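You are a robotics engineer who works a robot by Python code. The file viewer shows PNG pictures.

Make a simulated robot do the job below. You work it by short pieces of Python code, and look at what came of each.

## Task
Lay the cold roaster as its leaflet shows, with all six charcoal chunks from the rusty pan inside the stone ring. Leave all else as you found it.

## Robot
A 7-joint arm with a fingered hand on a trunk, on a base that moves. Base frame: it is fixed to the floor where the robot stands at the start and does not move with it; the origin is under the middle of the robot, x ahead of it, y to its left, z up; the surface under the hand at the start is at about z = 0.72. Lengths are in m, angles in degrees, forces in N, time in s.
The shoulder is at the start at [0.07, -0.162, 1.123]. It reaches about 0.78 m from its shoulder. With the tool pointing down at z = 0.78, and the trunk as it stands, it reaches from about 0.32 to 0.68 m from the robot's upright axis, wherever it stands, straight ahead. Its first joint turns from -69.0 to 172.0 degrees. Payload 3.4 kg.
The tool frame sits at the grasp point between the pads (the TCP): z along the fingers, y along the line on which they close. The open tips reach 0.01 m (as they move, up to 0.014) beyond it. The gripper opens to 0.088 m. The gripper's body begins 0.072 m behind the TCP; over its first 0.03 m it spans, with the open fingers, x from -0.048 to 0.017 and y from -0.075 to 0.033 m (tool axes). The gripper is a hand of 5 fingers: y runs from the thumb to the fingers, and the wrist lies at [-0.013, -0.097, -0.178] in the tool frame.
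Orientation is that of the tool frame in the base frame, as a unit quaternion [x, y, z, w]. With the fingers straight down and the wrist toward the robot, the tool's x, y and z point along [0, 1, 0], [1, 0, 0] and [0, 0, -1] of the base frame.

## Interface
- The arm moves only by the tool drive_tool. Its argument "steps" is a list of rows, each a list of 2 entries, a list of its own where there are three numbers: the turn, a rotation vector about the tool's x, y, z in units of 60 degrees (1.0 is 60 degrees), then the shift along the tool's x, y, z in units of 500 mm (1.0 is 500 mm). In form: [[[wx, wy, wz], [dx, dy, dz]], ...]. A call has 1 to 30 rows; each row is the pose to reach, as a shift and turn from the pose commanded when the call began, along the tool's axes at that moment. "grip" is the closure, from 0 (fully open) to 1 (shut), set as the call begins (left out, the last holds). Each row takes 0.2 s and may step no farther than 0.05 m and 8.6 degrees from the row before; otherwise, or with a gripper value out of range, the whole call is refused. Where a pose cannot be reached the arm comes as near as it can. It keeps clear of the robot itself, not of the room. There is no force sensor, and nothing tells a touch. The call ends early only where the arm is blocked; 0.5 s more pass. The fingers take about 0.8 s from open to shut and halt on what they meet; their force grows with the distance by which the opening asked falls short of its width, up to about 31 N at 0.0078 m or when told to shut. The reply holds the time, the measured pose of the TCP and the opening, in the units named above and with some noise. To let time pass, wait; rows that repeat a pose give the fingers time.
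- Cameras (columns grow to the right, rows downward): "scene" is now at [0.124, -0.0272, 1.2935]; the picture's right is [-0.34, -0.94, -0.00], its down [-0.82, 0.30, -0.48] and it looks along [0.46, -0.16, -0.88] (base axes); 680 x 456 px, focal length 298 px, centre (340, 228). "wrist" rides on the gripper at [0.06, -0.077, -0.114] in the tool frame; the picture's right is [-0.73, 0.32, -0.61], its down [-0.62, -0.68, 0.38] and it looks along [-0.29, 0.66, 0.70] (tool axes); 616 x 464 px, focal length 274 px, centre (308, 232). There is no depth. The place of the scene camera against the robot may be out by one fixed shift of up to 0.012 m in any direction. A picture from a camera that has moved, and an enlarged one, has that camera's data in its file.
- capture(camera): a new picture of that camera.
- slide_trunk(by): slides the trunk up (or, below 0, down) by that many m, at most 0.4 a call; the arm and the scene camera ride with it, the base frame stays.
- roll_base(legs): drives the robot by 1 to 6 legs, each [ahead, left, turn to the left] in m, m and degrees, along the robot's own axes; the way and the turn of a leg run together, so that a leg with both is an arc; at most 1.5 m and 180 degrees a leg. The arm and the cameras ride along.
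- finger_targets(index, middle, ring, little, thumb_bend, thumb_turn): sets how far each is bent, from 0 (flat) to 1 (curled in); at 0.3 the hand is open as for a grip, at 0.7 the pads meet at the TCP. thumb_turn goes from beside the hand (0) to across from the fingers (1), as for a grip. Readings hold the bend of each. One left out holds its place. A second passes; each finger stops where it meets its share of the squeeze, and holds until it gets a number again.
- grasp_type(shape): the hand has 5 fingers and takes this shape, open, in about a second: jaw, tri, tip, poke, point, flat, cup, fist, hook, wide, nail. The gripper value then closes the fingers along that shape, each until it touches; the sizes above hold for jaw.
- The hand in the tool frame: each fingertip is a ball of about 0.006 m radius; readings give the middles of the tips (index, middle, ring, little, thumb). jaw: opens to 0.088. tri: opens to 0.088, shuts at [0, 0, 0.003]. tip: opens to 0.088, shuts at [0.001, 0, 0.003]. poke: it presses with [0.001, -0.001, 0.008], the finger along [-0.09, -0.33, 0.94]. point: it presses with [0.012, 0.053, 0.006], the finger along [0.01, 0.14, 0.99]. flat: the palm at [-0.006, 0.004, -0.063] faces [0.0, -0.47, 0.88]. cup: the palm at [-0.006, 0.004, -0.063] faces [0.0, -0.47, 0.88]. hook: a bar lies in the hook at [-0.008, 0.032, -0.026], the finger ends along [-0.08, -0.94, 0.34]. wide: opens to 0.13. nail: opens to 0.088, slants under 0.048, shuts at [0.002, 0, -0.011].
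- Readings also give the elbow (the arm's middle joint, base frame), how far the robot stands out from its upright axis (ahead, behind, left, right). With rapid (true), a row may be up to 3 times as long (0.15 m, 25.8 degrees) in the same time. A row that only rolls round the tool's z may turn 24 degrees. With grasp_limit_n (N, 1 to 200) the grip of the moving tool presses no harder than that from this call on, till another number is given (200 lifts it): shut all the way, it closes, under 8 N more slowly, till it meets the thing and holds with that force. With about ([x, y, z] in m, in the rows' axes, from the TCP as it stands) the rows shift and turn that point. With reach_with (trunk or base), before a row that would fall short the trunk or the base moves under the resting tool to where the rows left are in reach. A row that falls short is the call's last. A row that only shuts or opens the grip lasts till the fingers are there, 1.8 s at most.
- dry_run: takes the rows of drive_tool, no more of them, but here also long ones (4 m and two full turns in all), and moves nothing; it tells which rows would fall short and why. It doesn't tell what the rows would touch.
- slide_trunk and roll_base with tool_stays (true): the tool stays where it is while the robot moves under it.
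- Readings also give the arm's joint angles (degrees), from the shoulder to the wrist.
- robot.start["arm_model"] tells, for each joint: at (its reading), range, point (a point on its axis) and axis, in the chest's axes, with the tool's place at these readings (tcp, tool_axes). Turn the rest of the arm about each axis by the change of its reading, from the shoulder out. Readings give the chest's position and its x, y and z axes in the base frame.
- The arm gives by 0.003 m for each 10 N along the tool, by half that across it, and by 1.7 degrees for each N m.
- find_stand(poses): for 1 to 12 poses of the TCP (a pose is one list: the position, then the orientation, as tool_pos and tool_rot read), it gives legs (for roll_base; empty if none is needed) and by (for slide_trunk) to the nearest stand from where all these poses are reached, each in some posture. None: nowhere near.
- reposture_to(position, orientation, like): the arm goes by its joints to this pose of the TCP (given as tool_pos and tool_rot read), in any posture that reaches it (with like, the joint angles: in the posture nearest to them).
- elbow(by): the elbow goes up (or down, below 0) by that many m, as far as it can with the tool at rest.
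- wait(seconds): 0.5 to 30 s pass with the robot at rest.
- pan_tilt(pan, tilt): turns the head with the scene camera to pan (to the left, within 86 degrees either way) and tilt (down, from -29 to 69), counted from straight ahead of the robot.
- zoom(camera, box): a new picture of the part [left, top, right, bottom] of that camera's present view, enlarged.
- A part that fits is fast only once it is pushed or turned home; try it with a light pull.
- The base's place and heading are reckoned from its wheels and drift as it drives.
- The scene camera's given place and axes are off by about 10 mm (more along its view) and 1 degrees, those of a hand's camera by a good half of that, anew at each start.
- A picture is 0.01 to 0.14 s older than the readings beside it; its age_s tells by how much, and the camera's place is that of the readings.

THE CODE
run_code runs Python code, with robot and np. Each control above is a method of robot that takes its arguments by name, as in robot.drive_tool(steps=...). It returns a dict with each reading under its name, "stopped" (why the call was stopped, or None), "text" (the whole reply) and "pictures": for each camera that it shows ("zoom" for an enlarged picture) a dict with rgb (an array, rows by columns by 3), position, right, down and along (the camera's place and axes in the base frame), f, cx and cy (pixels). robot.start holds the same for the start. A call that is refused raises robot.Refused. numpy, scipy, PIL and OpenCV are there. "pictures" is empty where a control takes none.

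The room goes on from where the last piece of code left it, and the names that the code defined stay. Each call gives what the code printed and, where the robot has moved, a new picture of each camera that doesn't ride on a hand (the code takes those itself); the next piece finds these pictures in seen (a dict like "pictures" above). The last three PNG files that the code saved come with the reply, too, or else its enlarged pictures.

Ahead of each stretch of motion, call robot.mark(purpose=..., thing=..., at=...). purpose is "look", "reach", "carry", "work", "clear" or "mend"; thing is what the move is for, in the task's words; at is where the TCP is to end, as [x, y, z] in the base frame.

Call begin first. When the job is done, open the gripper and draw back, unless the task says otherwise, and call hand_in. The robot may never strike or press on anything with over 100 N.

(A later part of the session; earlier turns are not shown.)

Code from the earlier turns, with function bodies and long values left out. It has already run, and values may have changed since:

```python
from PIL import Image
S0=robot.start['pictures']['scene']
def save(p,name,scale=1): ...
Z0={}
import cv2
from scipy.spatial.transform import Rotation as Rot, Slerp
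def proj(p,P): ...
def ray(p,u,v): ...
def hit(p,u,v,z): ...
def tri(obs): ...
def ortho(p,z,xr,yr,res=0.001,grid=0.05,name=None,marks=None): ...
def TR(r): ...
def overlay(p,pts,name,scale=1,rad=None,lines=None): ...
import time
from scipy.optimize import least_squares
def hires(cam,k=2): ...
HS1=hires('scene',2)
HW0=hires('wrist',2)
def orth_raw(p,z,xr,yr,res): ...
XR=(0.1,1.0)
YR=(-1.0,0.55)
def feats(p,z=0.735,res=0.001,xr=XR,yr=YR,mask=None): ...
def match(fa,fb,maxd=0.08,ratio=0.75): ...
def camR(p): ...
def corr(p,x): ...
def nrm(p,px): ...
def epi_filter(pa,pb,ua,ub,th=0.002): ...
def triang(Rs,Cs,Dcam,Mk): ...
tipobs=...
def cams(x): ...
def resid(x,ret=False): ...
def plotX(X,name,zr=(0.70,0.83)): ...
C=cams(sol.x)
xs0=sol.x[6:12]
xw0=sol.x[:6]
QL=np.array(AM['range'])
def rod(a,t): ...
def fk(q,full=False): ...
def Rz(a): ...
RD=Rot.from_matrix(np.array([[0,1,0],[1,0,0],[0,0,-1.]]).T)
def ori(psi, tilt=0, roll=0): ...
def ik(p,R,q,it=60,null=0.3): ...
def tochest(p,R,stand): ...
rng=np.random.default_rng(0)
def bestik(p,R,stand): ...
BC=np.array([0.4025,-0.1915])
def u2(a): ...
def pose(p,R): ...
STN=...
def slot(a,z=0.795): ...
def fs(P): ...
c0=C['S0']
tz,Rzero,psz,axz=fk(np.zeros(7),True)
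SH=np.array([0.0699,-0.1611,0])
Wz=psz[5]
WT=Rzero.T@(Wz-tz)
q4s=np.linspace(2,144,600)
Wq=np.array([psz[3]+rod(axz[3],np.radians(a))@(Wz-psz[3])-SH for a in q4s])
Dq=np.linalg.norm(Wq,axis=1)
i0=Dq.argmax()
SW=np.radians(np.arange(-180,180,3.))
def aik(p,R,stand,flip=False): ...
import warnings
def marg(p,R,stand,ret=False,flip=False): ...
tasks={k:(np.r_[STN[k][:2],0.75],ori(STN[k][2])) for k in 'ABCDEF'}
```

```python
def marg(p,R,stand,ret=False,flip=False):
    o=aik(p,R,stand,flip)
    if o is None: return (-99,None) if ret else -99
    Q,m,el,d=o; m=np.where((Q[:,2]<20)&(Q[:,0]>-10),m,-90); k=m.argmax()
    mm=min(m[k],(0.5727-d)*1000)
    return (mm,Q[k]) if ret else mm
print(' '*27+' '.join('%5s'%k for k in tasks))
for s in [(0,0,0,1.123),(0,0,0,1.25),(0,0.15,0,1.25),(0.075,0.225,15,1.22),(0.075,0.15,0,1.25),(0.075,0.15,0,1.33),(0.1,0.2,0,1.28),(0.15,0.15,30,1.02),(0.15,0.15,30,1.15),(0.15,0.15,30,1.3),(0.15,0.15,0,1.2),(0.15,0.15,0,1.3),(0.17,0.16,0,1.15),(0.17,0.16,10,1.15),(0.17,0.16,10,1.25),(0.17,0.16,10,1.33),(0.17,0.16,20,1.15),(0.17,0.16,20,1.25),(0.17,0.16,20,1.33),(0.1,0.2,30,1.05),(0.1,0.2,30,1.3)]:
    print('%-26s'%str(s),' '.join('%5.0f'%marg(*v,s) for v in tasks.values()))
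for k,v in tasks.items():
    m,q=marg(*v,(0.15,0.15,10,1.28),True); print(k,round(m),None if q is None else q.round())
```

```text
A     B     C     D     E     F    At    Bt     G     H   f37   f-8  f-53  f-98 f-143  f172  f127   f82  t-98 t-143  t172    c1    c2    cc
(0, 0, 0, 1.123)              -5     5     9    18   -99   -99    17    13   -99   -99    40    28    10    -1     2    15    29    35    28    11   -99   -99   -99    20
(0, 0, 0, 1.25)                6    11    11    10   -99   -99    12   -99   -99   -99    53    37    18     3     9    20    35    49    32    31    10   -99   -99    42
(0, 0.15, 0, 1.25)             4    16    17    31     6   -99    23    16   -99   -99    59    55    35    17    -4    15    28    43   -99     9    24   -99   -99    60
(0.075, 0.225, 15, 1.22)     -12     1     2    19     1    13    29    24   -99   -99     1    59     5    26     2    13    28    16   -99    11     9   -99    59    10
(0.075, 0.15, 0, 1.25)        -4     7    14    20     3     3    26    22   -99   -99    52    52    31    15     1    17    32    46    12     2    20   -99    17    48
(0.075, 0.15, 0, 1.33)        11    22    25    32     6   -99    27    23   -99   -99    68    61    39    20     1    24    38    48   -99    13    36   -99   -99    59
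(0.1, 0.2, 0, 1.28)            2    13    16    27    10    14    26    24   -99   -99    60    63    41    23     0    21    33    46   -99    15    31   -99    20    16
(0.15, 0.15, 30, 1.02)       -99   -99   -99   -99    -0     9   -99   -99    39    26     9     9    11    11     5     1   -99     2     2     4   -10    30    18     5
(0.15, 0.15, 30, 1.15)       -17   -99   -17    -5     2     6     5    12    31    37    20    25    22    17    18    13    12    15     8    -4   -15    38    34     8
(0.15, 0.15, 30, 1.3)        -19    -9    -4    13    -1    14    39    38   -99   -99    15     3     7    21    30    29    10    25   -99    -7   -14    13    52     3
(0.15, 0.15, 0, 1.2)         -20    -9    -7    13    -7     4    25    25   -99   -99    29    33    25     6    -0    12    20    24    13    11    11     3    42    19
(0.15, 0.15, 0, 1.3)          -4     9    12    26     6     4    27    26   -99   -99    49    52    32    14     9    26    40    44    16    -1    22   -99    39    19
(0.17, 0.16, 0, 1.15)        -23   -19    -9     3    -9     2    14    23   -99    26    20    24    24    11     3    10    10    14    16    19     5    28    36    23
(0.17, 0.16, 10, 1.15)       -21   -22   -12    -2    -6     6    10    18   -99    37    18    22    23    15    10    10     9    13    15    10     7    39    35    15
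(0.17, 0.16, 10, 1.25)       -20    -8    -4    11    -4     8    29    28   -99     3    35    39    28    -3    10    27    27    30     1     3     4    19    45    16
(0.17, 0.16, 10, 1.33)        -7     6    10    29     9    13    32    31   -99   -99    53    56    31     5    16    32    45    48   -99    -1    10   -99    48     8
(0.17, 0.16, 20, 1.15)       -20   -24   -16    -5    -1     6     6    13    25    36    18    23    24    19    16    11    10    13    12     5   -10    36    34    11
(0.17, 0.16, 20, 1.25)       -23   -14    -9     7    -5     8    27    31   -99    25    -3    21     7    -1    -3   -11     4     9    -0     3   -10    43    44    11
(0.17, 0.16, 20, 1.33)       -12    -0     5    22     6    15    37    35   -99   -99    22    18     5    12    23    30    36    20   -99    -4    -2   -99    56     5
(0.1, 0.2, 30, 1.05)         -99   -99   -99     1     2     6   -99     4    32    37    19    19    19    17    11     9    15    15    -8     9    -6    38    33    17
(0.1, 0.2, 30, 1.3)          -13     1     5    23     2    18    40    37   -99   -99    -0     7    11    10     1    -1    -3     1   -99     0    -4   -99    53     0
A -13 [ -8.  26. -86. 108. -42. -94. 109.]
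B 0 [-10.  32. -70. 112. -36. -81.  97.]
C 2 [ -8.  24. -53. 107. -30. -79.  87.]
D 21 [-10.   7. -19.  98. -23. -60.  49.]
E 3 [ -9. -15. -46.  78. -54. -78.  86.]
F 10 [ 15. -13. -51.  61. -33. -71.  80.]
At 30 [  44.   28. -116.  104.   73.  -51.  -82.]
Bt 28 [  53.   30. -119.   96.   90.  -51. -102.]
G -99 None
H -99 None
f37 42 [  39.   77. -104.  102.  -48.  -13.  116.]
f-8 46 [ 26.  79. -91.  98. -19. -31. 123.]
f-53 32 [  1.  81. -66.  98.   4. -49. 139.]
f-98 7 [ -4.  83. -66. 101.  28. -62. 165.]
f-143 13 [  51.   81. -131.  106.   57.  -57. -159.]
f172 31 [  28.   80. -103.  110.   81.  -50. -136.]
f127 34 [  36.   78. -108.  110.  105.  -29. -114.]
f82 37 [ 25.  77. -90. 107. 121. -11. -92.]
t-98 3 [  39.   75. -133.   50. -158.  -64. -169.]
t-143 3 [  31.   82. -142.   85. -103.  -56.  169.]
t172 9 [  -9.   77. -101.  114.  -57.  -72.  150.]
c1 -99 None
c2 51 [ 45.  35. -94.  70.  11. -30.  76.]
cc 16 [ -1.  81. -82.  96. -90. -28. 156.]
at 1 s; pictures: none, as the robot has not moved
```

```python
def marg(p,R,stand,ret=False,flip=False):
    o=aik(p,R,stand,flip)
    if o is None: return (-99,None) if ret else -99
    Q,m,el,d=o; n=len(m)//2
    m=np.where((np.arange(len(m))<n)&(Q[:,2]<30),m,-90); k=m.argmax()
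    mm=min(m[k],(0.5727-d)*1000)
    return (mm,Q[k]) if ret else mm
import itertools
def search(names,grid,top=8):
    out=[]
    for s in grid:
        ms=[]
        for k in names:
            ms.append(marg(*tasks[k],s))
            if ms[-1]<0: break
        if len(ms)==len(names): out.append((min(ms),s,ms))
    out.sort(key=lambda a:-a[0]); print(names)
    for o in out[:top]: print(o[1],np.round(o[2]))
t=time.time()
grid=[s for s in itertools.product([-0.05,0,0.05,0.1,0.15],[0.05,0.1,0.15,0.2,0.25],[-15,0,15,30],[1.2,1.26,1.32,1.38]) if np.hypot(s[0]-0.308,s[1]-0.417)>0.29]
search(['F','E','A','B','C','D','f37','f-8','f-53','f-98','f127','f82'],grid)
search(['F','E','At','B','C','D','f37','f-8','f-53','t-98','f127','f82'],grid)
search(['F','E','A','B','C','D','f37','f-8','f-53','f172','f127','f82'],grid)
print(time.time()-t)
```

```text
['F', 'E', 'A', 'B', 'C', 'D', 'f37', 'f-8', 'f-53', 'f-98', 'f127', 'f82']
(0.1, 0.2, 30, 1.38) [23. 18. 29. 34. 36. 44. 40. 28. 25. 33. 26. 32.]
(0.05, 0.25, 15, 1.32) [26. 17. 30. 37. 33. 38. 40. 25. 24. 39. 25. 33.]
(0.05, 0.25, 30, 1.32) [26. 18. 24. 30. 34. 39. 36. 20. 17. 29. 21. 28.]
(0, 0.2, 30, 1.32) [22. 17. 30. 35. 31. 38. 39. 25. 26. 38. 27. 34.]
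(0.05, 0.2, 30, 1.32) [23. 15. 26. 31. 30. 36. 37. 39. 37. 26. 26. 28.]
(0.05, 0.2, 15, 1.32) [17. 14. 31. 34. 29. 35. 54. 53. 52. 29. 34. 40.]
(0.1, 0.2, 30, 1.32) [21. 13. 22. 27. 30. 35. 28. 27. 23. 18. 20. 22.]
(0, 0.25, 30, 1.26) [22. 13. 21. 29. 25. 37. 36. 30. 29. 42. 15. 24.]
['F', 'E', 'At', 'B', 'C', 'D', 'f37', 'f-8', 'f-53', 't-98', 'f127', 'f82']
(0, 0.1, 30, 1.26) [10. 10. 33. 20. 17. 24. 55. 57. 37.  9. 40. 41.]
(0.1, 0.1, 30, 1.32) [18.  7. 38. 26. 22. 28. 41. 36. 26. 12. 43. 33.]
(-0.05, 0.1, 30, 1.2) [13. 10. 29. 11. 11. 26. 56. 59. 23.  6. 33. 40.]
(0.05, 0.1, 30, 1.26) [20.  6. 36. 20. 16. 21. 41. 35. 22. 12. 36. 28.]
(0, 0.1, 30, 1.2) [20.  8. 31. 12.  9. 20. 34. 31. 16.  6. 13. 26.]
(0.05, 0.15, 15, 1.26) [18.  6. 30. 23. 18. 22. 54. 58. 38.  5. 39. 48.]
(0.15, 0.1, 30, 1.32) [16.  5. 39. 24. 21. 26. 39. 29. 19. 15. 38. 40.]
(0.05, 0.15, 15, 1.2) [17.  5. 28. 17. 11. 16. 43. 47. 25. 10. 31. 37.]
['F', 'E', 'A', 'B', 'C', 'D', 'f37', 'f-8', 'f-53', 'f172', 'f127', 'f82']
(0.1, 0.2, 15, 1.32) [20. 12. 27. 33. 29. 33. 49. 60. 48. 15. 37. 44.]
(0.15, 0.15, 30, 1.38) [16. 12. 25. 32. 30. 37. 32. 31. 28. 18. 30. 27.]
(0.05, 0.2, 15, 1.32) [17. 14. 31. 34. 29. 35. 54. 53. 52. 12. 34. 40.]
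(0.05, 0.15, 30, 1.32) [25. 11. 26. 30. 26. 33. 38. 40. 34. 18. 36. 32.]
(0.05, 0.25, 30, 1.32) [26. 18. 24. 30. 34. 39. 36. 20. 17. 11. 21. 28.]
(0, 0.1, 30, 1.26) [10. 10. 17. 20. 17. 24. 55. 57. 37. 28. 40. 41.]
(0.1, 0.15, 30, 1.32) [18. 10. 24. 29. 26. 31. 30. 28. 24. 21. 31. 24.]
(0, 0.2, 15, 1.26) [25.  9. 25. 25. 21. 32. 53. 60. 49. 12. 30. 37.]
11.522265195846558
at 1 s; pictures: none, as the robot has not moved
```

```python
last=r0=robot.start
def brief(r):
    p,R=TR(r); y=R.apply([0,1,0])
    print('t',r['time'],'stopped',r['stopped'],'pos',np.round(p,4),'psi %.1f'%np.degrees(np.arctan2(y[1],y[0])),'z',R.apply([0,0,1]).round(3),'w',r['grip_width'],'bend',r['bend'])
    print('   q',r['joint angles'],'elbow',r['elbow'],'base',r['robot x, y, heading'],'chest',r['chest position'],{k:r[k] for k in r if k not in r0})
def do(fn,**kw):
    global last
    last=getattr(robot,fn)(**kw); brief(last); return last
def arc_leg(target):
    bx,by,h=last['robot x, y, heading']; dth=target[2]-h
    d=Rz(-h-dth/2).apply([target[0]-bx,target[1]-by,0])[:2]
    a=np.radians(dth)/2; k=1 if abs(a)<1e-6 else a/np.sin(a)
    return [float(d[0]*k),float(d[1]*k),float(dth)]
robot.mark(purpose='reach',thing='first stone',at=[0.288,0.133,0.75])
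do('slide_trunk',by=0.2,tool_stays=True)
do('roll_base',legs=[arc_leg((0.05,0.2,15))])
print(last['text'])
```

```text
t 3.0 stopped None pos [0.2423 0.126  1.1341] psi 0.0 z [ 0.  0. -1.] w 0.0875 bend [0.3, 0.3, 0.3, 0.3, 0.3, 0.97]
   q [149.8, -8.5, -92.3, 127.5, 105.1, -72.0, 133.1] elbow [0.2239, -0.0894, 1.4603] base [0.0007, -0.0025, -0.2] chest [0.0011, -0.0005, 1.2022] {'out of reach, approached as far as the arm can': 'row 1'}
t 4.8 stopped None pos [0.2544 0.3874 1.1362] psi 14.4 z [-0.     0.003 -1.   ] w 0.0875 bend [0.3, 0.3, 0.3, 0.3, 0.3, 0.97]
   q [149.9, -8.4, -92.3, 127.5, 105.2, -72.1, 133.0] elbow [0.2872, 0.1756, 1.4632] base [0.0522, 0.21, 14.3] chest [0.05, 0.2032, 1.2019] {}
time: 4.8
tool_pos: [0.2544, 0.3874, 1.1362]
tool_rot: [0.613, 0.79, 0.001, -0.001]
grip_width: 0.0875
shape: jaw
bend: [0.3, 0.3, 0.3, 0.3, 0.3, 0.97]
fingertips: [[0.0049, 0.0488, 0.0024], [-0.0093, 0.0504, 0.0031], [-0.0226, 0.0508, 0.0004], [-0.0367, 0.0479, -0.0165], [-0.0001, -0.0506, 0.0009]]
joint angles: [149.9, -8.4, -92.3, 127.5, 105.2, -72.1, 133.0]
elbow: [0.2872, 0.1756, 1.4632]
trunk travel left (down, up): [-0.688, 0.252]
robot x, y, heading: [0.0522, 0.21, 14.3]
stands out: [0.306, 0.261, 0.261, 0.261]
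chest position: [0.05, 0.2032, 1.2019]
chest axes: [[0.9685, 0.2491, 0.0006], [-0.2491, 0.9685, 0.0025], [0.0001, -0.0026, 1.0]]
head pan, tilt: [-19.7, 42.7]
at 5 s; pictures: scene
```

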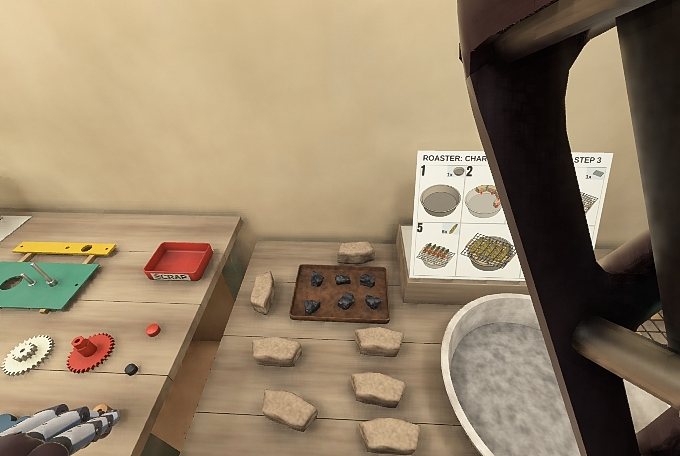

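```python
HW1=hires('wrist',2);HS2=hires('scene',2)
RD_W1=last
def rel_rows(poses,base=None):
    p0,R0=TR(last) if base is None else base; rows=[]
    for p,R in poses:
        rows.append([[float(a) for a in np.degrees((R0.inv()*R).as_rotvec())/60],[float(a) for a in R0.inv().apply(np.array(p)-p0)/0.5]])
    return rows
def dry(poses):
    try:
        r=robot.dry_run(steps=rel_rows(poses)); return r['text']
    except robot.Refused as e: return 'refused '+str(e)
print(dry([([0.52,0.10,0.92],ori(-10)),([0.549,0.092,0.75],ori(-10))]))
for cz in (1.2,1.32):
    for z in (0.92,0.75): 
        m,q=marg([0.549,0.092,z],ori(-10),(0.05,0.203,14.3,cz),True);print(cz,z,m,q.round())
save(HW1,'a.png')
```

```text
would fall short: row 1, 2 (row 1: joint 4 at its end (1 is at the shoulder); short by 0.32 m and 17.0 degrees; another posture of the arm reaches the last pose; with reach_with the robot looks for a place from which the rows are in reach)
fingertips at the last pose, as now bent (base frame): [[0.598, 0.089, 0.747], [0.596, 0.075, 0.746], [0.594, 0.062, 0.749], [0.59, 0.049, 0.765], [0.499, 0.102, 0.748]]
1.2 0.92 11.219168931763562 [ 104.   56. -132.  126.   39.  -70.  111.]
1.2 0.75 20.282599286902325 [  72.   46. -126.  103.   17.  -61.  123.]
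1.32 0.92 17.056977174101206 [  82.   50. -129.  111.   22.  -64.  121.]
1.32 0.75 35.31100351756987 [  4.  12. -10.  74. -12. -45.  44.]
at 5 s; pictures: scene, a.png
```

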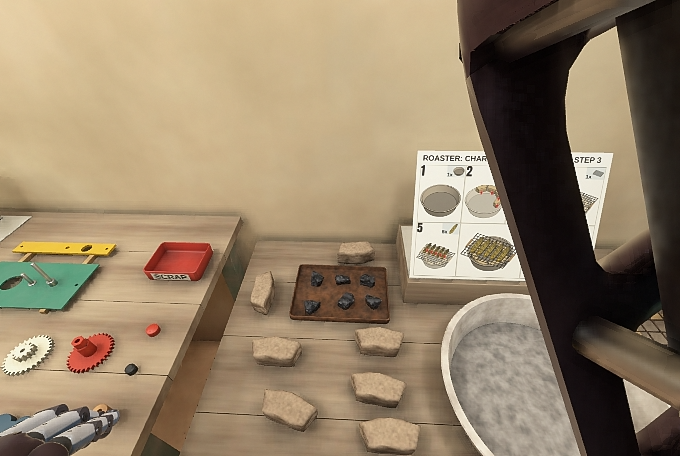

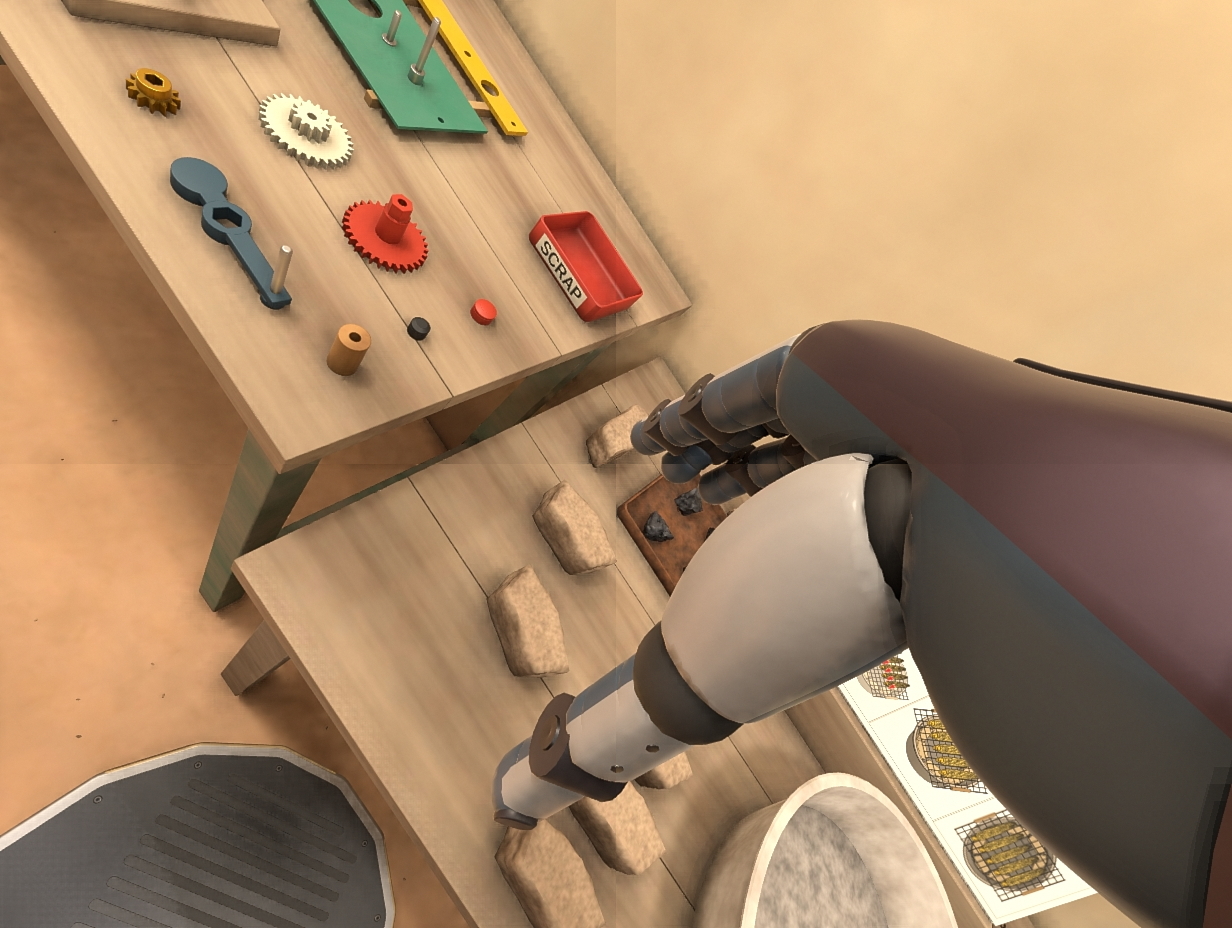

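```python
# hand mask for wrist pictures (normalised to 1232x928)
def handmask(p):
    H,W=p['rgb'].shape[:2];m=np.ones((H,W),np.uint8)
    poly=np.array([[1232,395],[1020,350],[860,310],[790,325],[690,370],[620,430],[660,490],[700,520],[650,620],[540,690],[480,790],[500,840],[560,830],[760,730],[900,660],[960,790],[1170,928],[1232,928]])*W/1232
    cv2.fillPoly(m,[poly.astype(np.int32)],0);return m
V={}
def addview(n,p,stand,z=0.745,mask=None,xr=XR,yr=YR,res=0.001):
    V[n]=dict(p=p,stand=stand,head=last['robot x, y, heading'][2],base=np.array(last['robot x, y, heading'][:2]))
    q=fix(n)
    if mask is None and p['cam']=='wrist': mask=handmask(p)
    f=feats(q,z,res,xr,yr,mask);f['d']=nrm(p,f['px']);V[n]['f']=f
CAL=dict(w=xw0.copy(),s=xs0.copy(),sh=np.zeros(3),st={0:np.zeros(3),1:np.zeros(3)},v={})
STB={0:np.array([0,0.]),1:np.array([0.05,0.21])}
def applystand(q,stand,cal):
    x=cal['st'][stand];R=Rot.from_rotvec([0,0,x[2]]).as_matrix();b=np.r_[STB[stand],0]
    q['position']=R@(q['position']-b)+b+[x[0],x[1],0]
    for k in('right','down','along'): q[k]=R@q[k]
    return q
def fixp(p,stand,head,cal=None,dv=None):
    cal=cal or CAL
    x=cal['w' if p['cam']=='wrist' else 's']
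    q=corr(p,x if dv is None else x+dv)
    if p['cam']=='scene': q['position']=q['position']+Rz(head).apply(cal['sh'])
    return applystand(q,stand,cal)
def fix(n,cal=None):
    cal=cal or CAL;v=V[n];return fixp(v['p'],v['stand'],v['head'],cal,cal['v'].get(n))
_l=last;last=r0
addview('W0',HW0,0);addview('S1',HS1,0);addview('S0',S0,0)
last=_l
addview('W1',HW1,1);addview('S2',HS2,1)
PM={}
def pairmatch(a,b,maxd=0.05):
    if (a,b) not in PM:
        i,j=match(V[a]['f'],V[b]['f'],maxd)
        ok=epi_filter(V[a]['p'],V[b]['p'],V[a]['f']['px'][i],V[b]['f']['px'][j],0.0015) if len(i) else np.zeros(0,bool)
        PM[a,b]=(i[ok],j[ok]) if ok.sum()>25 else (i[:0],j[:0])
    return PM[a,b]
def build(names,maxn=1500):
    par={}
    def fd(x):
        while par.setdefault(x,x)!=x: x=par[x]
        return x
    for a,b in itertools.combinations(names,2):
        i,j=pairmatch(a,b)
        for u,v in zip(i,j): par[fd((a,u))]=fd((b,v))
    G={}
    for x in list(par): G.setdefault(fd(x),[]).append(x)
    T=[dict(g) for g in G.values() if len(dict(g))==len(g) and len(g)>=2]
    D=np.array([[V[n]['f']['d'][t[n]] if n in t else [0,0,1] for n in names] for t in T]);M=np.array([[n in t for n in names] for t in T])
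    # need parallax
    Cs=np.array([fix(n)['position'] for n in names]);B=np.linalg.norm(Cs[:,None]-Cs[None],axis=2)
    bl=np.array([B[np.ix_(m,m)].max() for m in M]);ok=bl>0.06
    return [t for t,o in zip(T,ok) if o],D[ok],M[ok]
TIP=[('W0',tipobs[0][1],tipobs[0][2]),('S1',tipobs[1][1],tipobs[1][2]),('S0',tipobs[2][1],tipobs[2][2])]
def tri_all(names,D,M,cal=None):
    Cc=[fix(n,cal) for n in names]
    return triang(np.array([np.stack([c['right'],c['down'],c['along']],1) for c in Cc]),np.array([c['position'] for c in Cc]),D,M)
def BA(names,nmax=900,useplanes=True):
    global CAL,MAPX
    T,D,M=build(names)
    stands=sorted({V[n]['stand'] for n in names}-{0})
    def unpack(x):
        c=dict(w=x[:6],s=x[6:12],sh=x[12:15],st=dict(CAL['st']),v=dict(CAL['v']));k=15
        for s in stands: c['st'][s]=x[k:k+3];k+=3
        for n in names: c['v'][n]=x[k:k+6];k+=6
        return c
    x0=np.concatenate([CAL['w'],CAL['s'],CAL['sh']]+[CAL['st'][s] for s in stands]+[CAL['v'].get(n,np.zeros(6)) for n in names])
    sig=np.concatenate([[.008]*3,[.004]*3,[.015]*3,[.010]*3,[.008]*3]+[[.02,.02,.03]]*len(stands)+[[.0015]*3+[.0006]*3]*len(names))
    for th in (0.03,0.002):
        X,E=tri_all(names,D,M,unpack(x0));e=np.linalg.norm(E,axis=2).max(1,where=M,initial=0)
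        idx=np.where((e<th)&(X[:,2]>0.6)&(X[:,2]<1.2))[0]
        w=M[idx].sum(1)**3*1.0*(1/M.sum(0)*M[idx]).max(1)
        if len(idx)>nmax: idx=rng.choice(idx,nmax,replace=False,p=w/w.sum())
        Xi=X[idx];pl=[]
        if th<0.01 and useplanes:
            for m in [(np.hypot(Xi[:,0]-0.40,Xi[:,1]+0.19)<0.14)&(abs(Xi[:,2]-0.755)<0.012)]:
                if m.sum()>20: m&=abs(Xi[:,2]-np.median(Xi[m,2]))<0.003;pl.append(m)
        def res(x):
            c=unpack(x);X,E=tri_all(names,D[idx],M[idx],c);r=E[M[idx]].ravel()/0.0007
            r=[np.sign(r)*np.sqrt(2*(np.sqrt(1+r*r)-1)),x/sig]
            for n,d,P in TIP:
                if n not in names: continue
                q=fix(n,c);dd=d@camR(q).T;Vv=P-q['position'];r.append((Vv-dd*(Vv*dd).sum(1,keepdims=True)).ravel()/0.0025)
            for m in pl: r.append((X[m,2]-X[m,2].mean())/0.002)
            return np.concatenate(r)
        s=least_squares(res,x0,x_scale=sig,max_nfev=15);x0=s.x
    CAL=unpack(x0);cov=np.linalg.inv(s.jac.T@s.jac);sd=np.sqrt(np.diag(cov))
    U=np.array([57.3]*3+[1e3]*3)
    print('w',(CAL['w']*U).round(2),'sd',(sd[:6]*U).round(2));print('s',(CAL['s']*U).round(2),'sh',(CAL['sh']*1e3).round(1))
    for s_ in stands: print('stand',s_,(CAL['st'][s_]*[1e3,1e3,57.3]).round(2))
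    for k,n in enumerate(names): print(n,M[:,k].sum(),(CAL['v'][n]*U).round(2))
    X,E=tri_all(names,D,M);e=np.linalg.norm(E,axis=2).max(1,where=M,initial=0);ok=e<0.0012
    print('tracks',len(T),ok.sum(),np.median(e))
    MAPX=X[ok];Xo=MAPX
    for nm,m in dict(floor=(np.hypot(Xo[:,0]-0.40,Xo[:,1]+0.19)<0.14)&(abs(Xo[:,2]-0.755)<0.015),top=(Xo[:,1]>0.03)&(Xo[:,1]<0.42)&(Xo[:,0]<0.6)&(Xo[:,2]>0.75)&(Xo[:,2]<0.785),table=(Xo[:,1]>0.03)&(Xo[:,1]<0.45)&(Xo[:,0]<0.6)&(Xo[:,2]<0.725)).items():
        if m.sum(): print(nm,m.sum(),np.median(Xo[m,2]).round(4))
    return [t for t,o in zip(T,ok) if o],X[ok],M[ok]
t=time.time();TT,XX,MM=BA(['W0','S0','S1','W1','S2']);print(time.time()-t)
```

```text
w [-0.03 -0.22  0.02 -0.74  0.48  4.45] sd [0.18 0.15 0.19 1.32 1.25 2.1 ]
s [ 0.7  -0.06  0.46 -0.28 -4.75 17.6 ] sh [ 6.  -1.9  4.5]
stand 1 [-0.5  -1.27  0.5 ]
W0 1212 [-0.02  0.03 -0.02  0.39  0.64 -0.1 ]
S0 1205 [-0.    0.02  0.03 -0.27  0.18 -0.06]
S1 1216 [ 0.   -0.01  0.   -0.47 -0.37  0.22]
W1 367 [ 0.02 -0.03  0.02 -0.4  -0.63  0.2 ]
S2 1220 [ 0.   -0.01 -0.02  0.74  0.17 -0.1 ]
tracks 1850 1737 0.0003156105307802288
floor 547 0.7581
top 310 0.7696
table 33 0.7164
9.747870922088623
at 5 s; pictures: none, as the robot has not moved
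```

```python
CUR=1
def w2o(p,R=None):
    x=CAL['st'][CUR];Ri=Rot.from_rotvec([0,0,-x[2]]);b=np.r_[STB[CUR],0]
    po=Ri.apply(np.array(p,float)-b-[x[0],x[1],0])+b
    return po if R is None else (po,Ri*R)
def o2w(p,R=None):
    x=CAL['st'][CUR];Ri=Rot.from_rotvec([0,0,x[2]]);b=np.r_[STB[CUR],0]
    pw=Ri.apply(np.array(p,float)-b)+b+[x[0],x[1],0]
    return pw if R is None else (pw,Ri*R)
def toolw(r=None): return o2w(*TR(r or last))
def angles(R,near=None):
    e=(R*RD.inv())  # Rz(psi)*[RD Rx(-tilt) Ry(roll) RD^-1]
    a=e.as_euler('ZYX',degrees=True) # psi, -tilt, roll
    psi=a[0]
    if near is not None: psi=near+(psi-near+180)%360-180
    return np.array([psi,-a[1],a[2]])
print(angles(ori(30,10,20)))
PSI=[14.4]
def now6():
    p,R=toolw();a=angles(R,PSI[0]);return np.r_[p,a]
def plan(wps,v=0.042,w=7.8,blend=0.06,vend=0.25,vstart=0.35,start=None,acc=0.3):
    P=[now6() if start is None else np.array(start,float)]+[np.r_[np.array(x,float),np.zeros(6-len(x))] for x in wps]
    def L(d): return max(np.linalg.norm(d[:3])/v,np.linalg.norm(d[3:])/w,1e-9)
    pts=[P[0]]
    for i in range(1,len(P)-1):
        a,b,c=P[i-1],P[i],P[i+1];bl=blend[i-1] if hasattr(blend,'__len__') else blend
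        fa=min(0.5 if i>1 else 0.9,bl/v/L(b-a));fc=min(0.5 if i<len(P)-2 else 0.9,bl/v/L(c-b))
        s,e=b+(a-b)*fa,b+(c-b)*fc
        pts+=list(np.linspace(pts[-1],s,30)[1:])
        pts+=[(1-t)**2*s+2*t*(1-t)*b+t*t*e for t in np.linspace(0,1,20)[1:]]
    pts+=list(np.linspace(pts[-1],P[-1],30)[1:]);pts=np.array(pts)
    s=np.r_[0,np.cumsum([L(d) for d in np.diff(pts,axis=0)])];S=s[-1]
    g=np.linspace(0,S,400);sp=np.minimum(1,np.minimum(np.sqrt(vstart**2+2*acc*g),np.sqrt(vend**2+2*acc*0.5*(S-g))))
    tt=np.r_[0,np.cumsum(np.diff(g)/((sp[1:]+sp[:-1])/2))];n=max(1,int(np.ceil(tt[-1])))
    ss=np.interp(np.linspace(0,tt[-1],n+1)[1:],tt,g)
    return np.array([np.interp(ss,s,pts[:,k]) for k in range(6)]).T
def toposes(path): return [w2o(x[:3],ori(*x[3:])) for x in path]
def dryp(path):
    if len(path)>30: path=path[np.unique(np.linspace(0,len(path)-1,30).round().astype(int))]
    return dry(toposes(path)).split('\nfingertips')[0]
def go(path,check=True,**kw):
    if check:
        t=dryp(path)
        if 'short' in t or 'refused' in t: raise RuntimeError(t)
    assert len(path)<=30,len(path)
    r=do('drive_tool',steps=rel_rows(toposes(path)),**kw);PSI[0]=path[-1][3]
    n=now6();print('   world',n[:3].round(4),n[3:].round(1),'err',((n-path[-1])*[1e3,1e3,1e3,1,1,1]).round(1))
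    return r
pa=plan([[0.50,0.38,1.0,8],[0.53,0.11,0.90,-10]],blend=0.15)
print(len(pa),dryp(pa))
print(dryp(np.r_[pa,[[0.549,0.092,0.75,-10,0,0]]]))
```

```text
[30. 10. 20.]
16 every row is in reach
every row is in reach
at 5 s; pictures: scene
```

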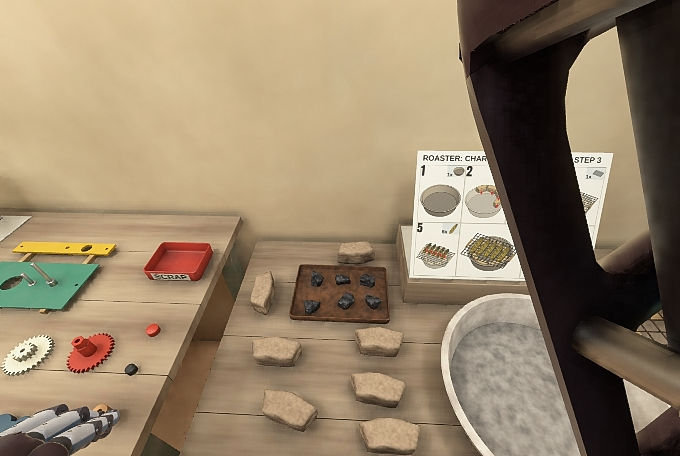

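```python
a,b=fix('S1'),fix('S2')
for n,(u,v) in dict(TL=((224,119),(416,151)),TR=((417,101),(614,153)),BL=((250,257),(408,277)),blockFL=((248,262),(402,280))).items():
    print(n,tri([(a,u[0]*2,u[1]*2),(b,v[0]*2,v[1]*2)]))
pa=plan([[0.50,0.38,1.0,8],[0.535,0.10,0.87,-10]],blend=0.15)
robot.mark(purpose='reach',thing='first stone',at=[0.549,0.092,0.75])
go(pa,grip=0.25)
do('slide_trunk',by=0.12,tool_stays=True)
do('pan_tilt',pan=-40,tilt=64)
HW2=hires('wrist',2);HS3=hires('scene',2)
save(HW2,'a.png');save(HS3,'b.png')
```

```text
TL (array([ 0.83026507, -0.02202167,  1.07272405]), [array([-0.2,  1.4]), array([ 0.5, -1.2])])
TR (array([ 0.75883833, -0.43923015,  1.081278  ]), [array([-0.2,  0.7]), array([ 0.5, -0.6])])
BL (array([ 0.67788088, -0.0018529 ,  0.81003981]), [array([-0.2,  1.6]), array([ 0.4, -1.4])])
blockFL (array([0.69029213, 0.0067967 , 0.78318437]), [array([-0.2,  1.4]), array([ 0.4, -1.3])])
t 8.8 stopped None pos [0.5346 0.097  0.8694] psi -10.4 z [ 0.001 -0.002 -1.   ] w 0.0682 bend [0.4, 0.4, 0.4, 0.41, 0.39, 0.99]
   q [95.4, 53.1, -133.1, 124.6, 29.5, -70.5, 119.4] elbow [0.414, -0.1073, 1.1985] base [0.0524, 0.2102, 14.3] chest [0.0508, 0.2046, 1.1992] {"joints allow a turn about the tool's z of": [70.0, -60.0]}
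   world [0.5351 0.1    0.8694] [-9.9  0.1 -0.1] err [ 0.1 -0.  -0.6  0.1  0.1 -0.1]
t 11.2 stopped None pos [0.5343 0.0974 0.8689] psi -10.4 z [ 0.001 -0.002 -1.   ] w 0.0682 bend [0.4, 0.4, 0.4, 0.41, 0.39, 0.99]
   q [75.8, 44.3, -132.8, 106.2, 16.0, -63.2, 129.7] elbow [0.4239, -0.0694, 1.2431] base [0.0524, 0.2102, 14.3] chest [0.053, 0.2049, 1.3195] {}
t 12.5 stopped None pos [0.5342 0.0975 0.8692] psi -10.4 z [ 0.001 -0.002 -1.   ] w 0.0682 bend [0.4, 0.4, 0.4, 0.41, 0.39, 0.99]
   q [75.8, 44.3, -132.8, 106.2, 16.0, -63.2, 129.7] elbow [0.4248, -0.072, 1.2455] base [0.0524, 0.2102, 14.3] chest [0.0529, 0.205, 1.3196] {}
at 12 s; pictures: scene, a.png, b.png
```

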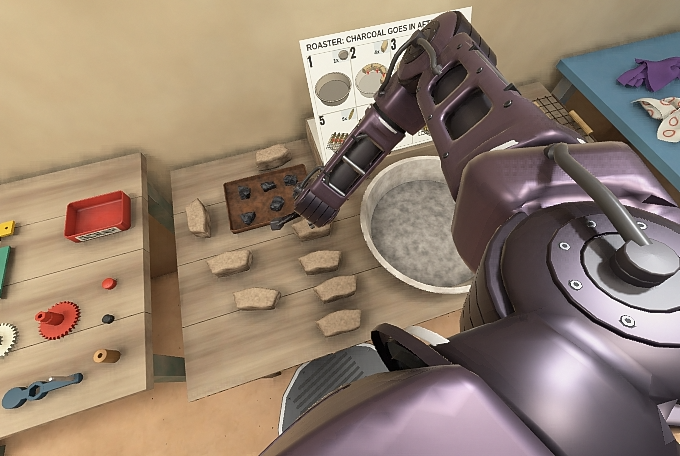

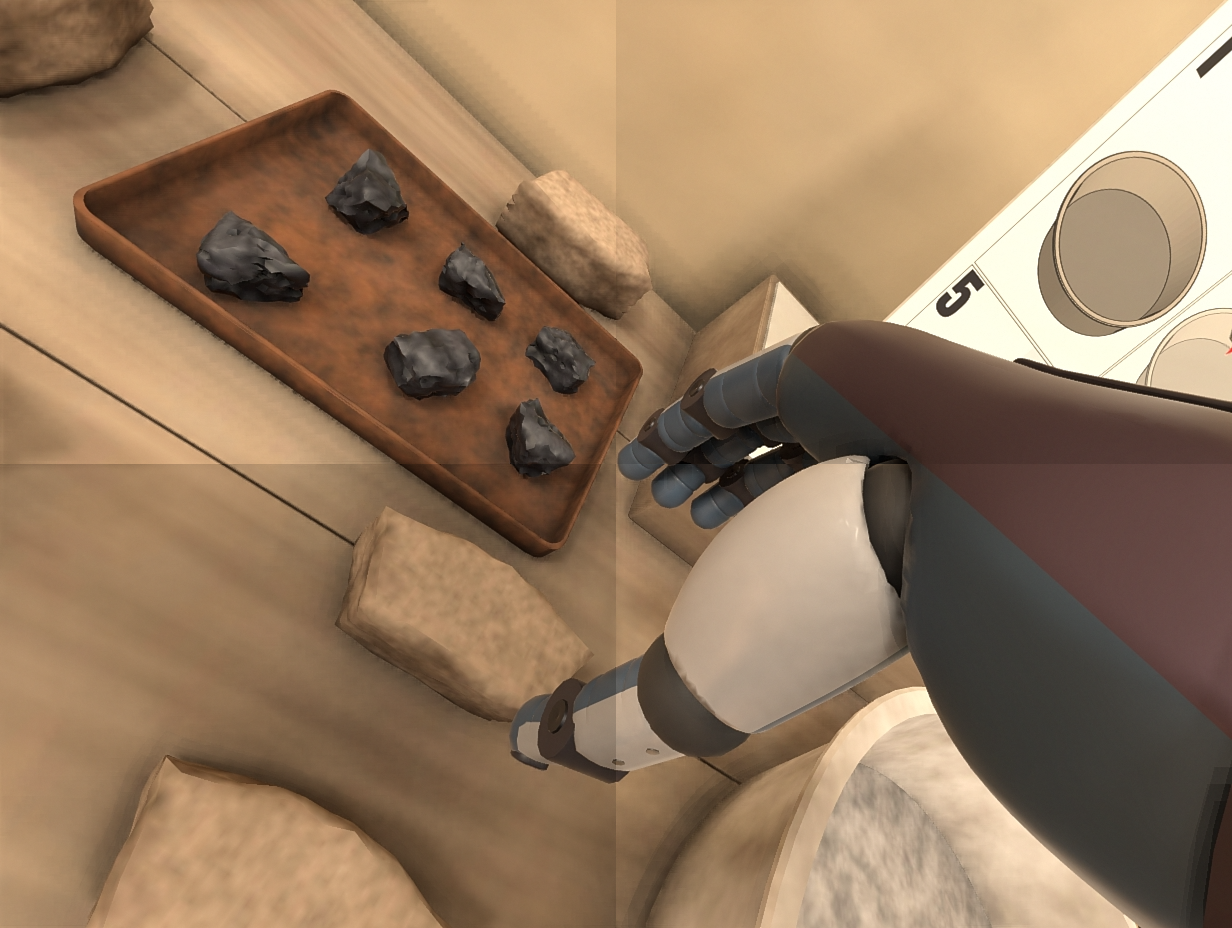

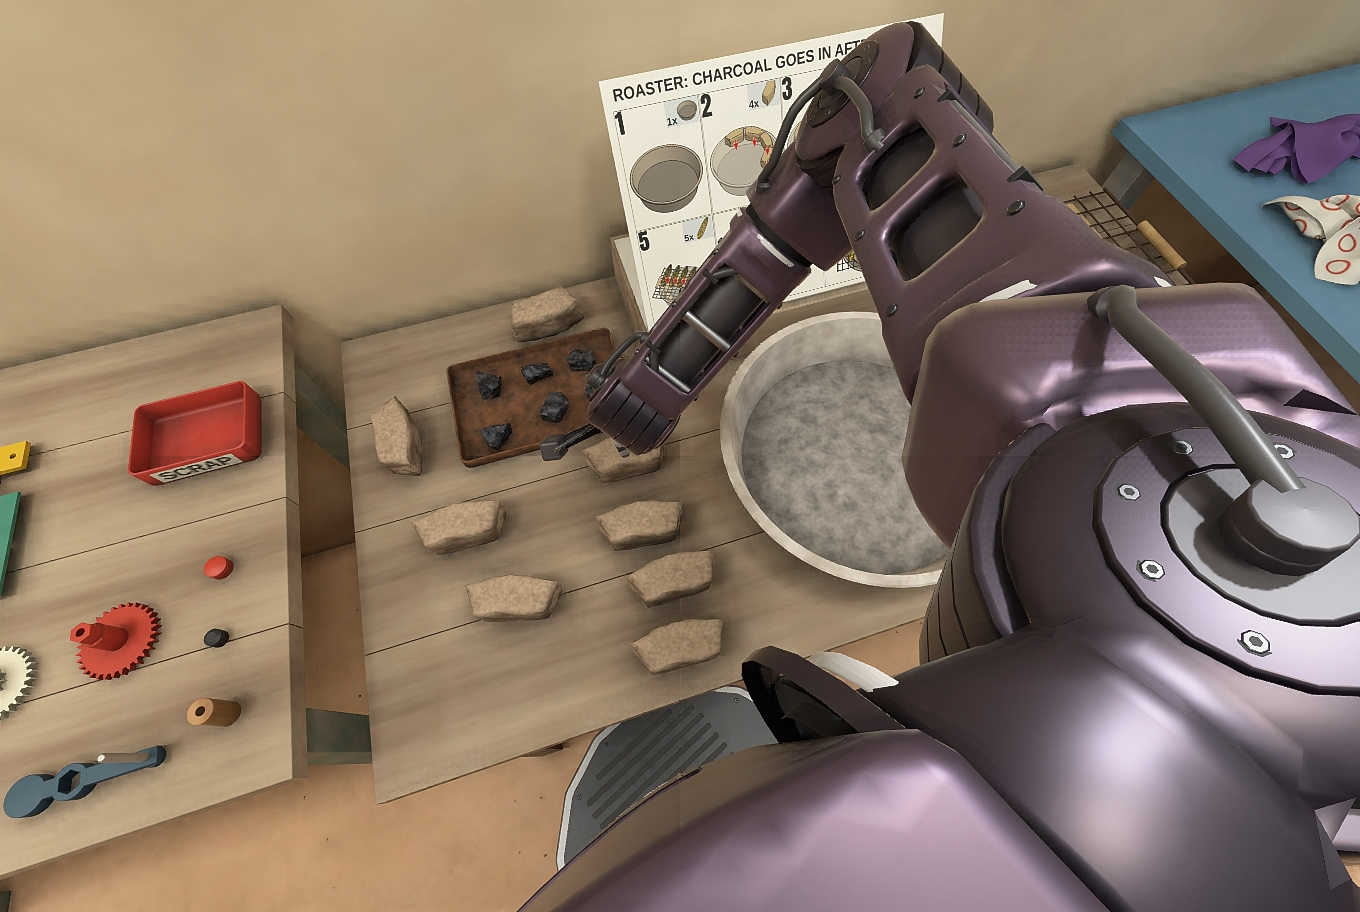

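```python
addview('W2',HW2,1);addview('S3',HS3,1)
t=time.time();TT,XX,MM=BA(['W0','S0','S1','W1','S2','W2','S3']);print(time.time()-t)
m=(XX[:,1]>0.03)&(XX[:,1]<0.42)&(XX[:,0]<0.6)&(XX[:,2]>0.75)&(XX[:,2]<0.785);ZT=np.median(XX[m,2])
i1=ortho(fix('W2'),ZT,(0.44,0.62),(0.0,0.2),0.0003,grid=0.02)
i2=ortho(fix('W0'),ZT,(0.44,0.62),(0.0,0.2),0.0003,grid=0.02)
def hcat(ims,name):
    im=Image.new('RGB',(sum(i.width for i in ims),max(i.height for i in ims)));x=0
    for i in ims: im.paste(i,(x,0));x+=i.width
    im.save(name)
hcat([i1,i2],'a.png')
ortho(fix('S3'),ZT,(0.25,0.62),(0.02,0.42),0.0004,grid=0.02,name='b.png')
```

```text
w [-0.03 -0.26  0.09 -0.24  0.35  5.74] sd [0.09 0.09 0.12 1.2  1.02 1.43]
s [ 0.68 -0.09  0.51  0.67 -4.93 17.4 ] sh [7.4 0.2 2.4]
stand 1 [-0.58 -3.93  0.47]
W0 1339 [-0.02  0.01 -0.04  0.49  0.85  0.07]
S0 1573 [ 0.    0.02  0.03 -0.49 -0.   -0.22]
S1 1576 [ 0.01 -0.01  0.02 -0.52 -0.11  0.26]
W1 390 [ 0.03 -0.03 -0.03 -0.49 -0.9   0.08]
S2 1510 [-0.01 -0.02 -0.02  0.61  0.2   0.17]
W2 510 [-0.01  0.01  0.07 -0.    0.06 -0.02]
S3 1741 [ 0.01  0.01 -0.03  0.4  -0.1  -0.15]
tracks 2744 2422 0.0003732389793566597
floor 814 0.762
top 363 0.7733
table 32 0.7183
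12.751153230667114
at 12 s; pictures: a.png, b.png
```

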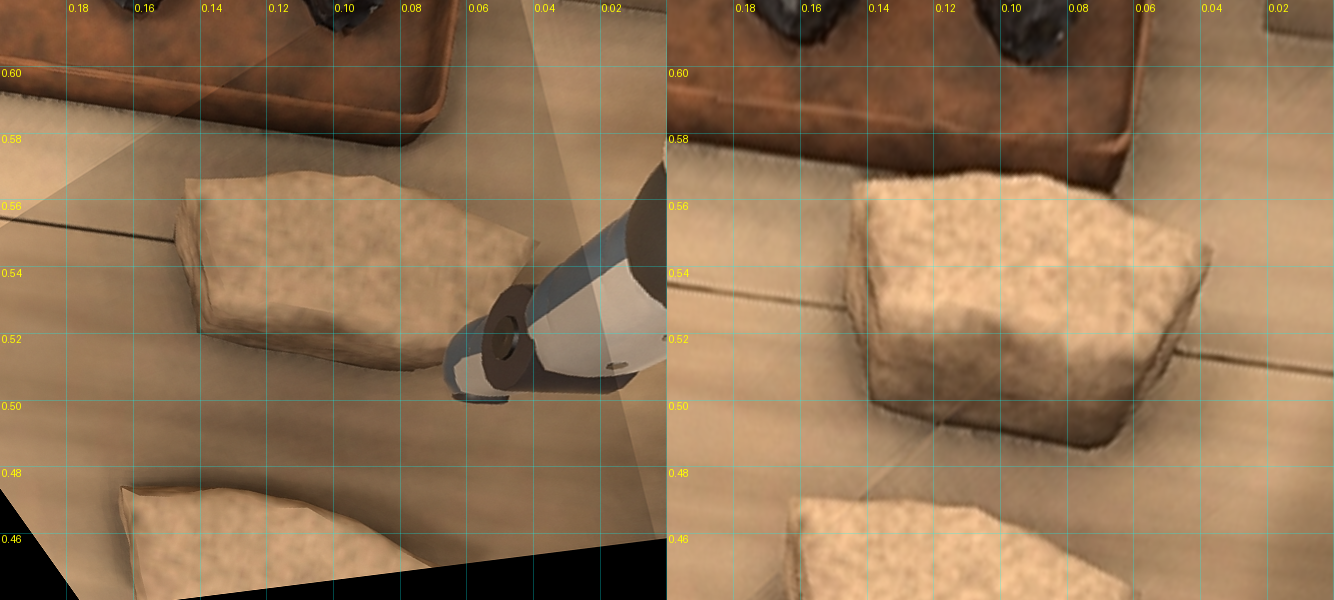

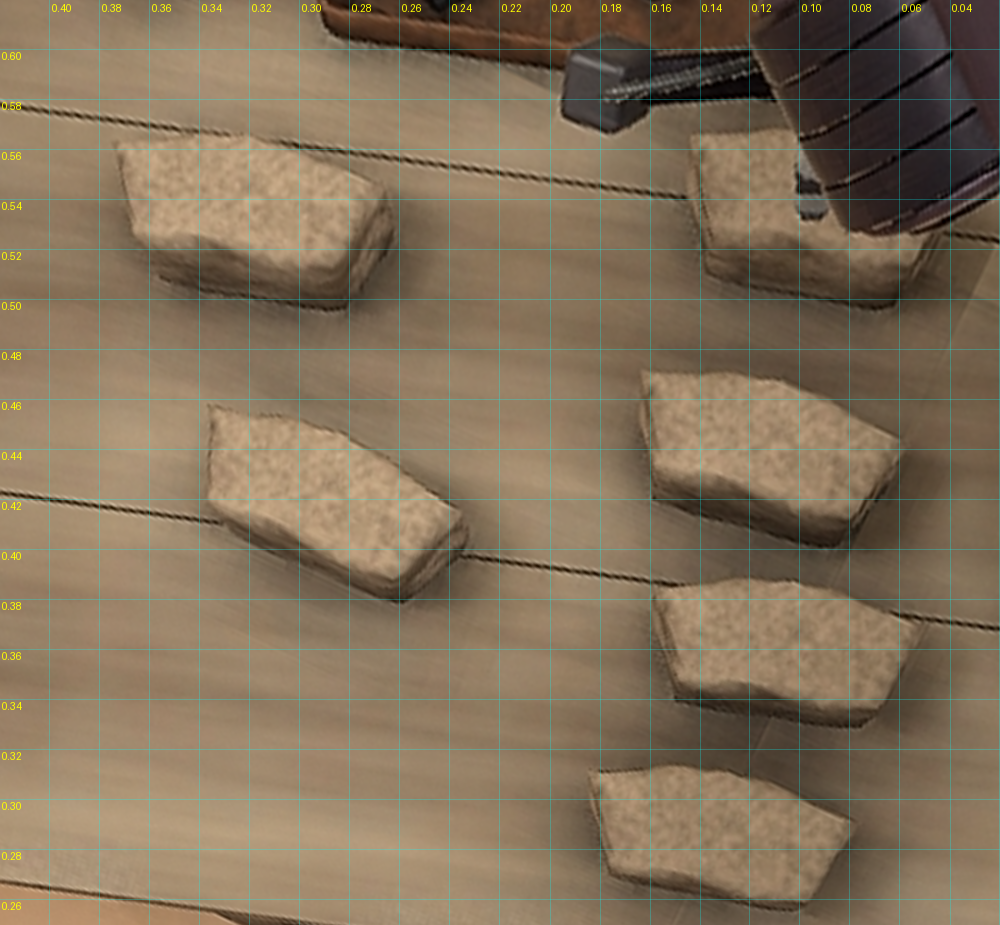

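```python
ZF=0.762;ZT=0.7735;ZTAB=0.719
def fixz(z,n):  # zoom of view n
    z=dict(z);z['cam']=V[n]['p']['cam'];return fixp(z,V[n]['stand'],V[n]['head'],CAL,CAL['v'].get(n))
def circfit(P):
    P=np.array(P)[:,:2];A=np.c_[2*P,np.ones(len(P))];s=np.linalg.lstsq(A,(P**2).sum(1),rcond=None)[0];return s[:2],np.sqrt(s[2]+s[:2]@s[:2])
cb=fixz(Z0['basin'],'S0');old=corr(Z0['basin'],xs0)
fl=[hit(cb,*proj(old,np.r_[np.array([0.4025,-0.1915])+0.160*u2(a),0.7564]),ZF) for a in range(0,360,30)]
BC,RF=circfit(fl);print(BC,RF)
for z in (0.825,0.83,0.835):
    print(z,[circfit([hit(cb,*proj(old,np.r_[np.array([0.4425,-0.2157])+rr*u2(a),0.7564]),z) for a in range(0,360,30)]) for rr in (0.223,0.209)])
STN=dict(A=(0.3012,0.131,-10.7),B=(0.378,0.1048,-7.2),C=(0.4574,0.1112,-15.2),D=(0.5568,0.0912,-10.1),E=(0.4366,0.2856,-22.7),F=(0.554,0.3196,-9.2))
def grasp6(s,dz=0,xo=0.006,depth=0.016):
    x,y,a=s;p=np.array([x,y])-0.013*u2(a)+xo*u2(a+90);return np.r_[p,ZT-depth+dz,a,0,0]
g=grasp6(STN['D'])
pa=plan([grasp6(STN['D'],0.045),g],v=0.03,blend=0.03,vend=0.2)
go(pa)
Wg0=robot.capture(camera='wrist')['pictures']['wrist']
def grip(g,n=1,**kw):
    r=do('drive_tool',steps=[[[0,0,0],[0,0,0]]]*n,grip=g,**kw);print('   tips',r['fingertips']);return r
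grip(1.0,grasp_limit_n=25)
HW3=hires('wrist',2);save(Wg0,'a.png',1.5);save(HW3,'b.png')
```

```text
[ 0.40051898 -0.18705979] 0.1576641952647368
0.825 [(array([ 0.40403344, -0.18914666]), np.float64(0.19315031479937345)), (array([ 0.40404801, -0.18914969]), np.float64(0.181024279441011))]
0.83 [(array([ 0.40118831, -0.18742629]), np.float64(0.19104294284963402)), (array([ 0.40120271, -0.18742929]), np.float64(0.17904920894158188))]
0.835 [(array([ 0.39834317, -0.18570593]), np.float64(0.18893557089989502)), (array([ 0.39835742, -0.1857089 ]), np.float64(0.1770741384421527))]
t 14.1 stopped None pos [0.5452 0.1013 0.757 ] psi -10.9 z [-0.003  0.    -1.   ] w 0.0682 bend [0.4, 0.4, 0.4, 0.41, 0.39, 0.99]
   q [55.5, 34.3, -123.7, 77.0, 9.6, -51.0, 130.9] elbow [0.4007, -0.0285, 1.1556] base [0.0524, 0.2102, 14.3] chest [0.0509, 0.2057, 1.3217] {"joints allow a turn about the tool's z of": [90.0, -110.0]}
   world [0.5455 0.1014 0.757 ] [-10.4  -0.2  -0. ] err [ 0.4  2.  -0.5 -0.3 -0.2 -0. ]
t 16.4 stopped None pos [0.5453 0.1012 0.7568] psi -10.6 z [-0.003  0.    -1.   ] w 0.0387 bend [0.48, 0.48, 0.49, 0.52, 0.55, 1.0]
   q [55.4, 34.3, -123.7, 76.9, 9.4, -51.0, 130.9] elbow [0.4007, -0.0285, 1.1556] base [0.0523, 0.2102, 14.3] chest [0.0509, 0.2054, 1.3217] {"joints allow a turn about the tool's z of": [90.0, -110.0]}
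   tips [[0.005, 0.0296, 0.0037], [-0.0105, 0.0308, 0.0032], [-0.0228, 0.0306, 0.0], [-0.0359, 0.0282, -0.0098], [0.0017, -0.0244, 0.003]]
at 16 s; pictures: scene, a.png, b.png
```

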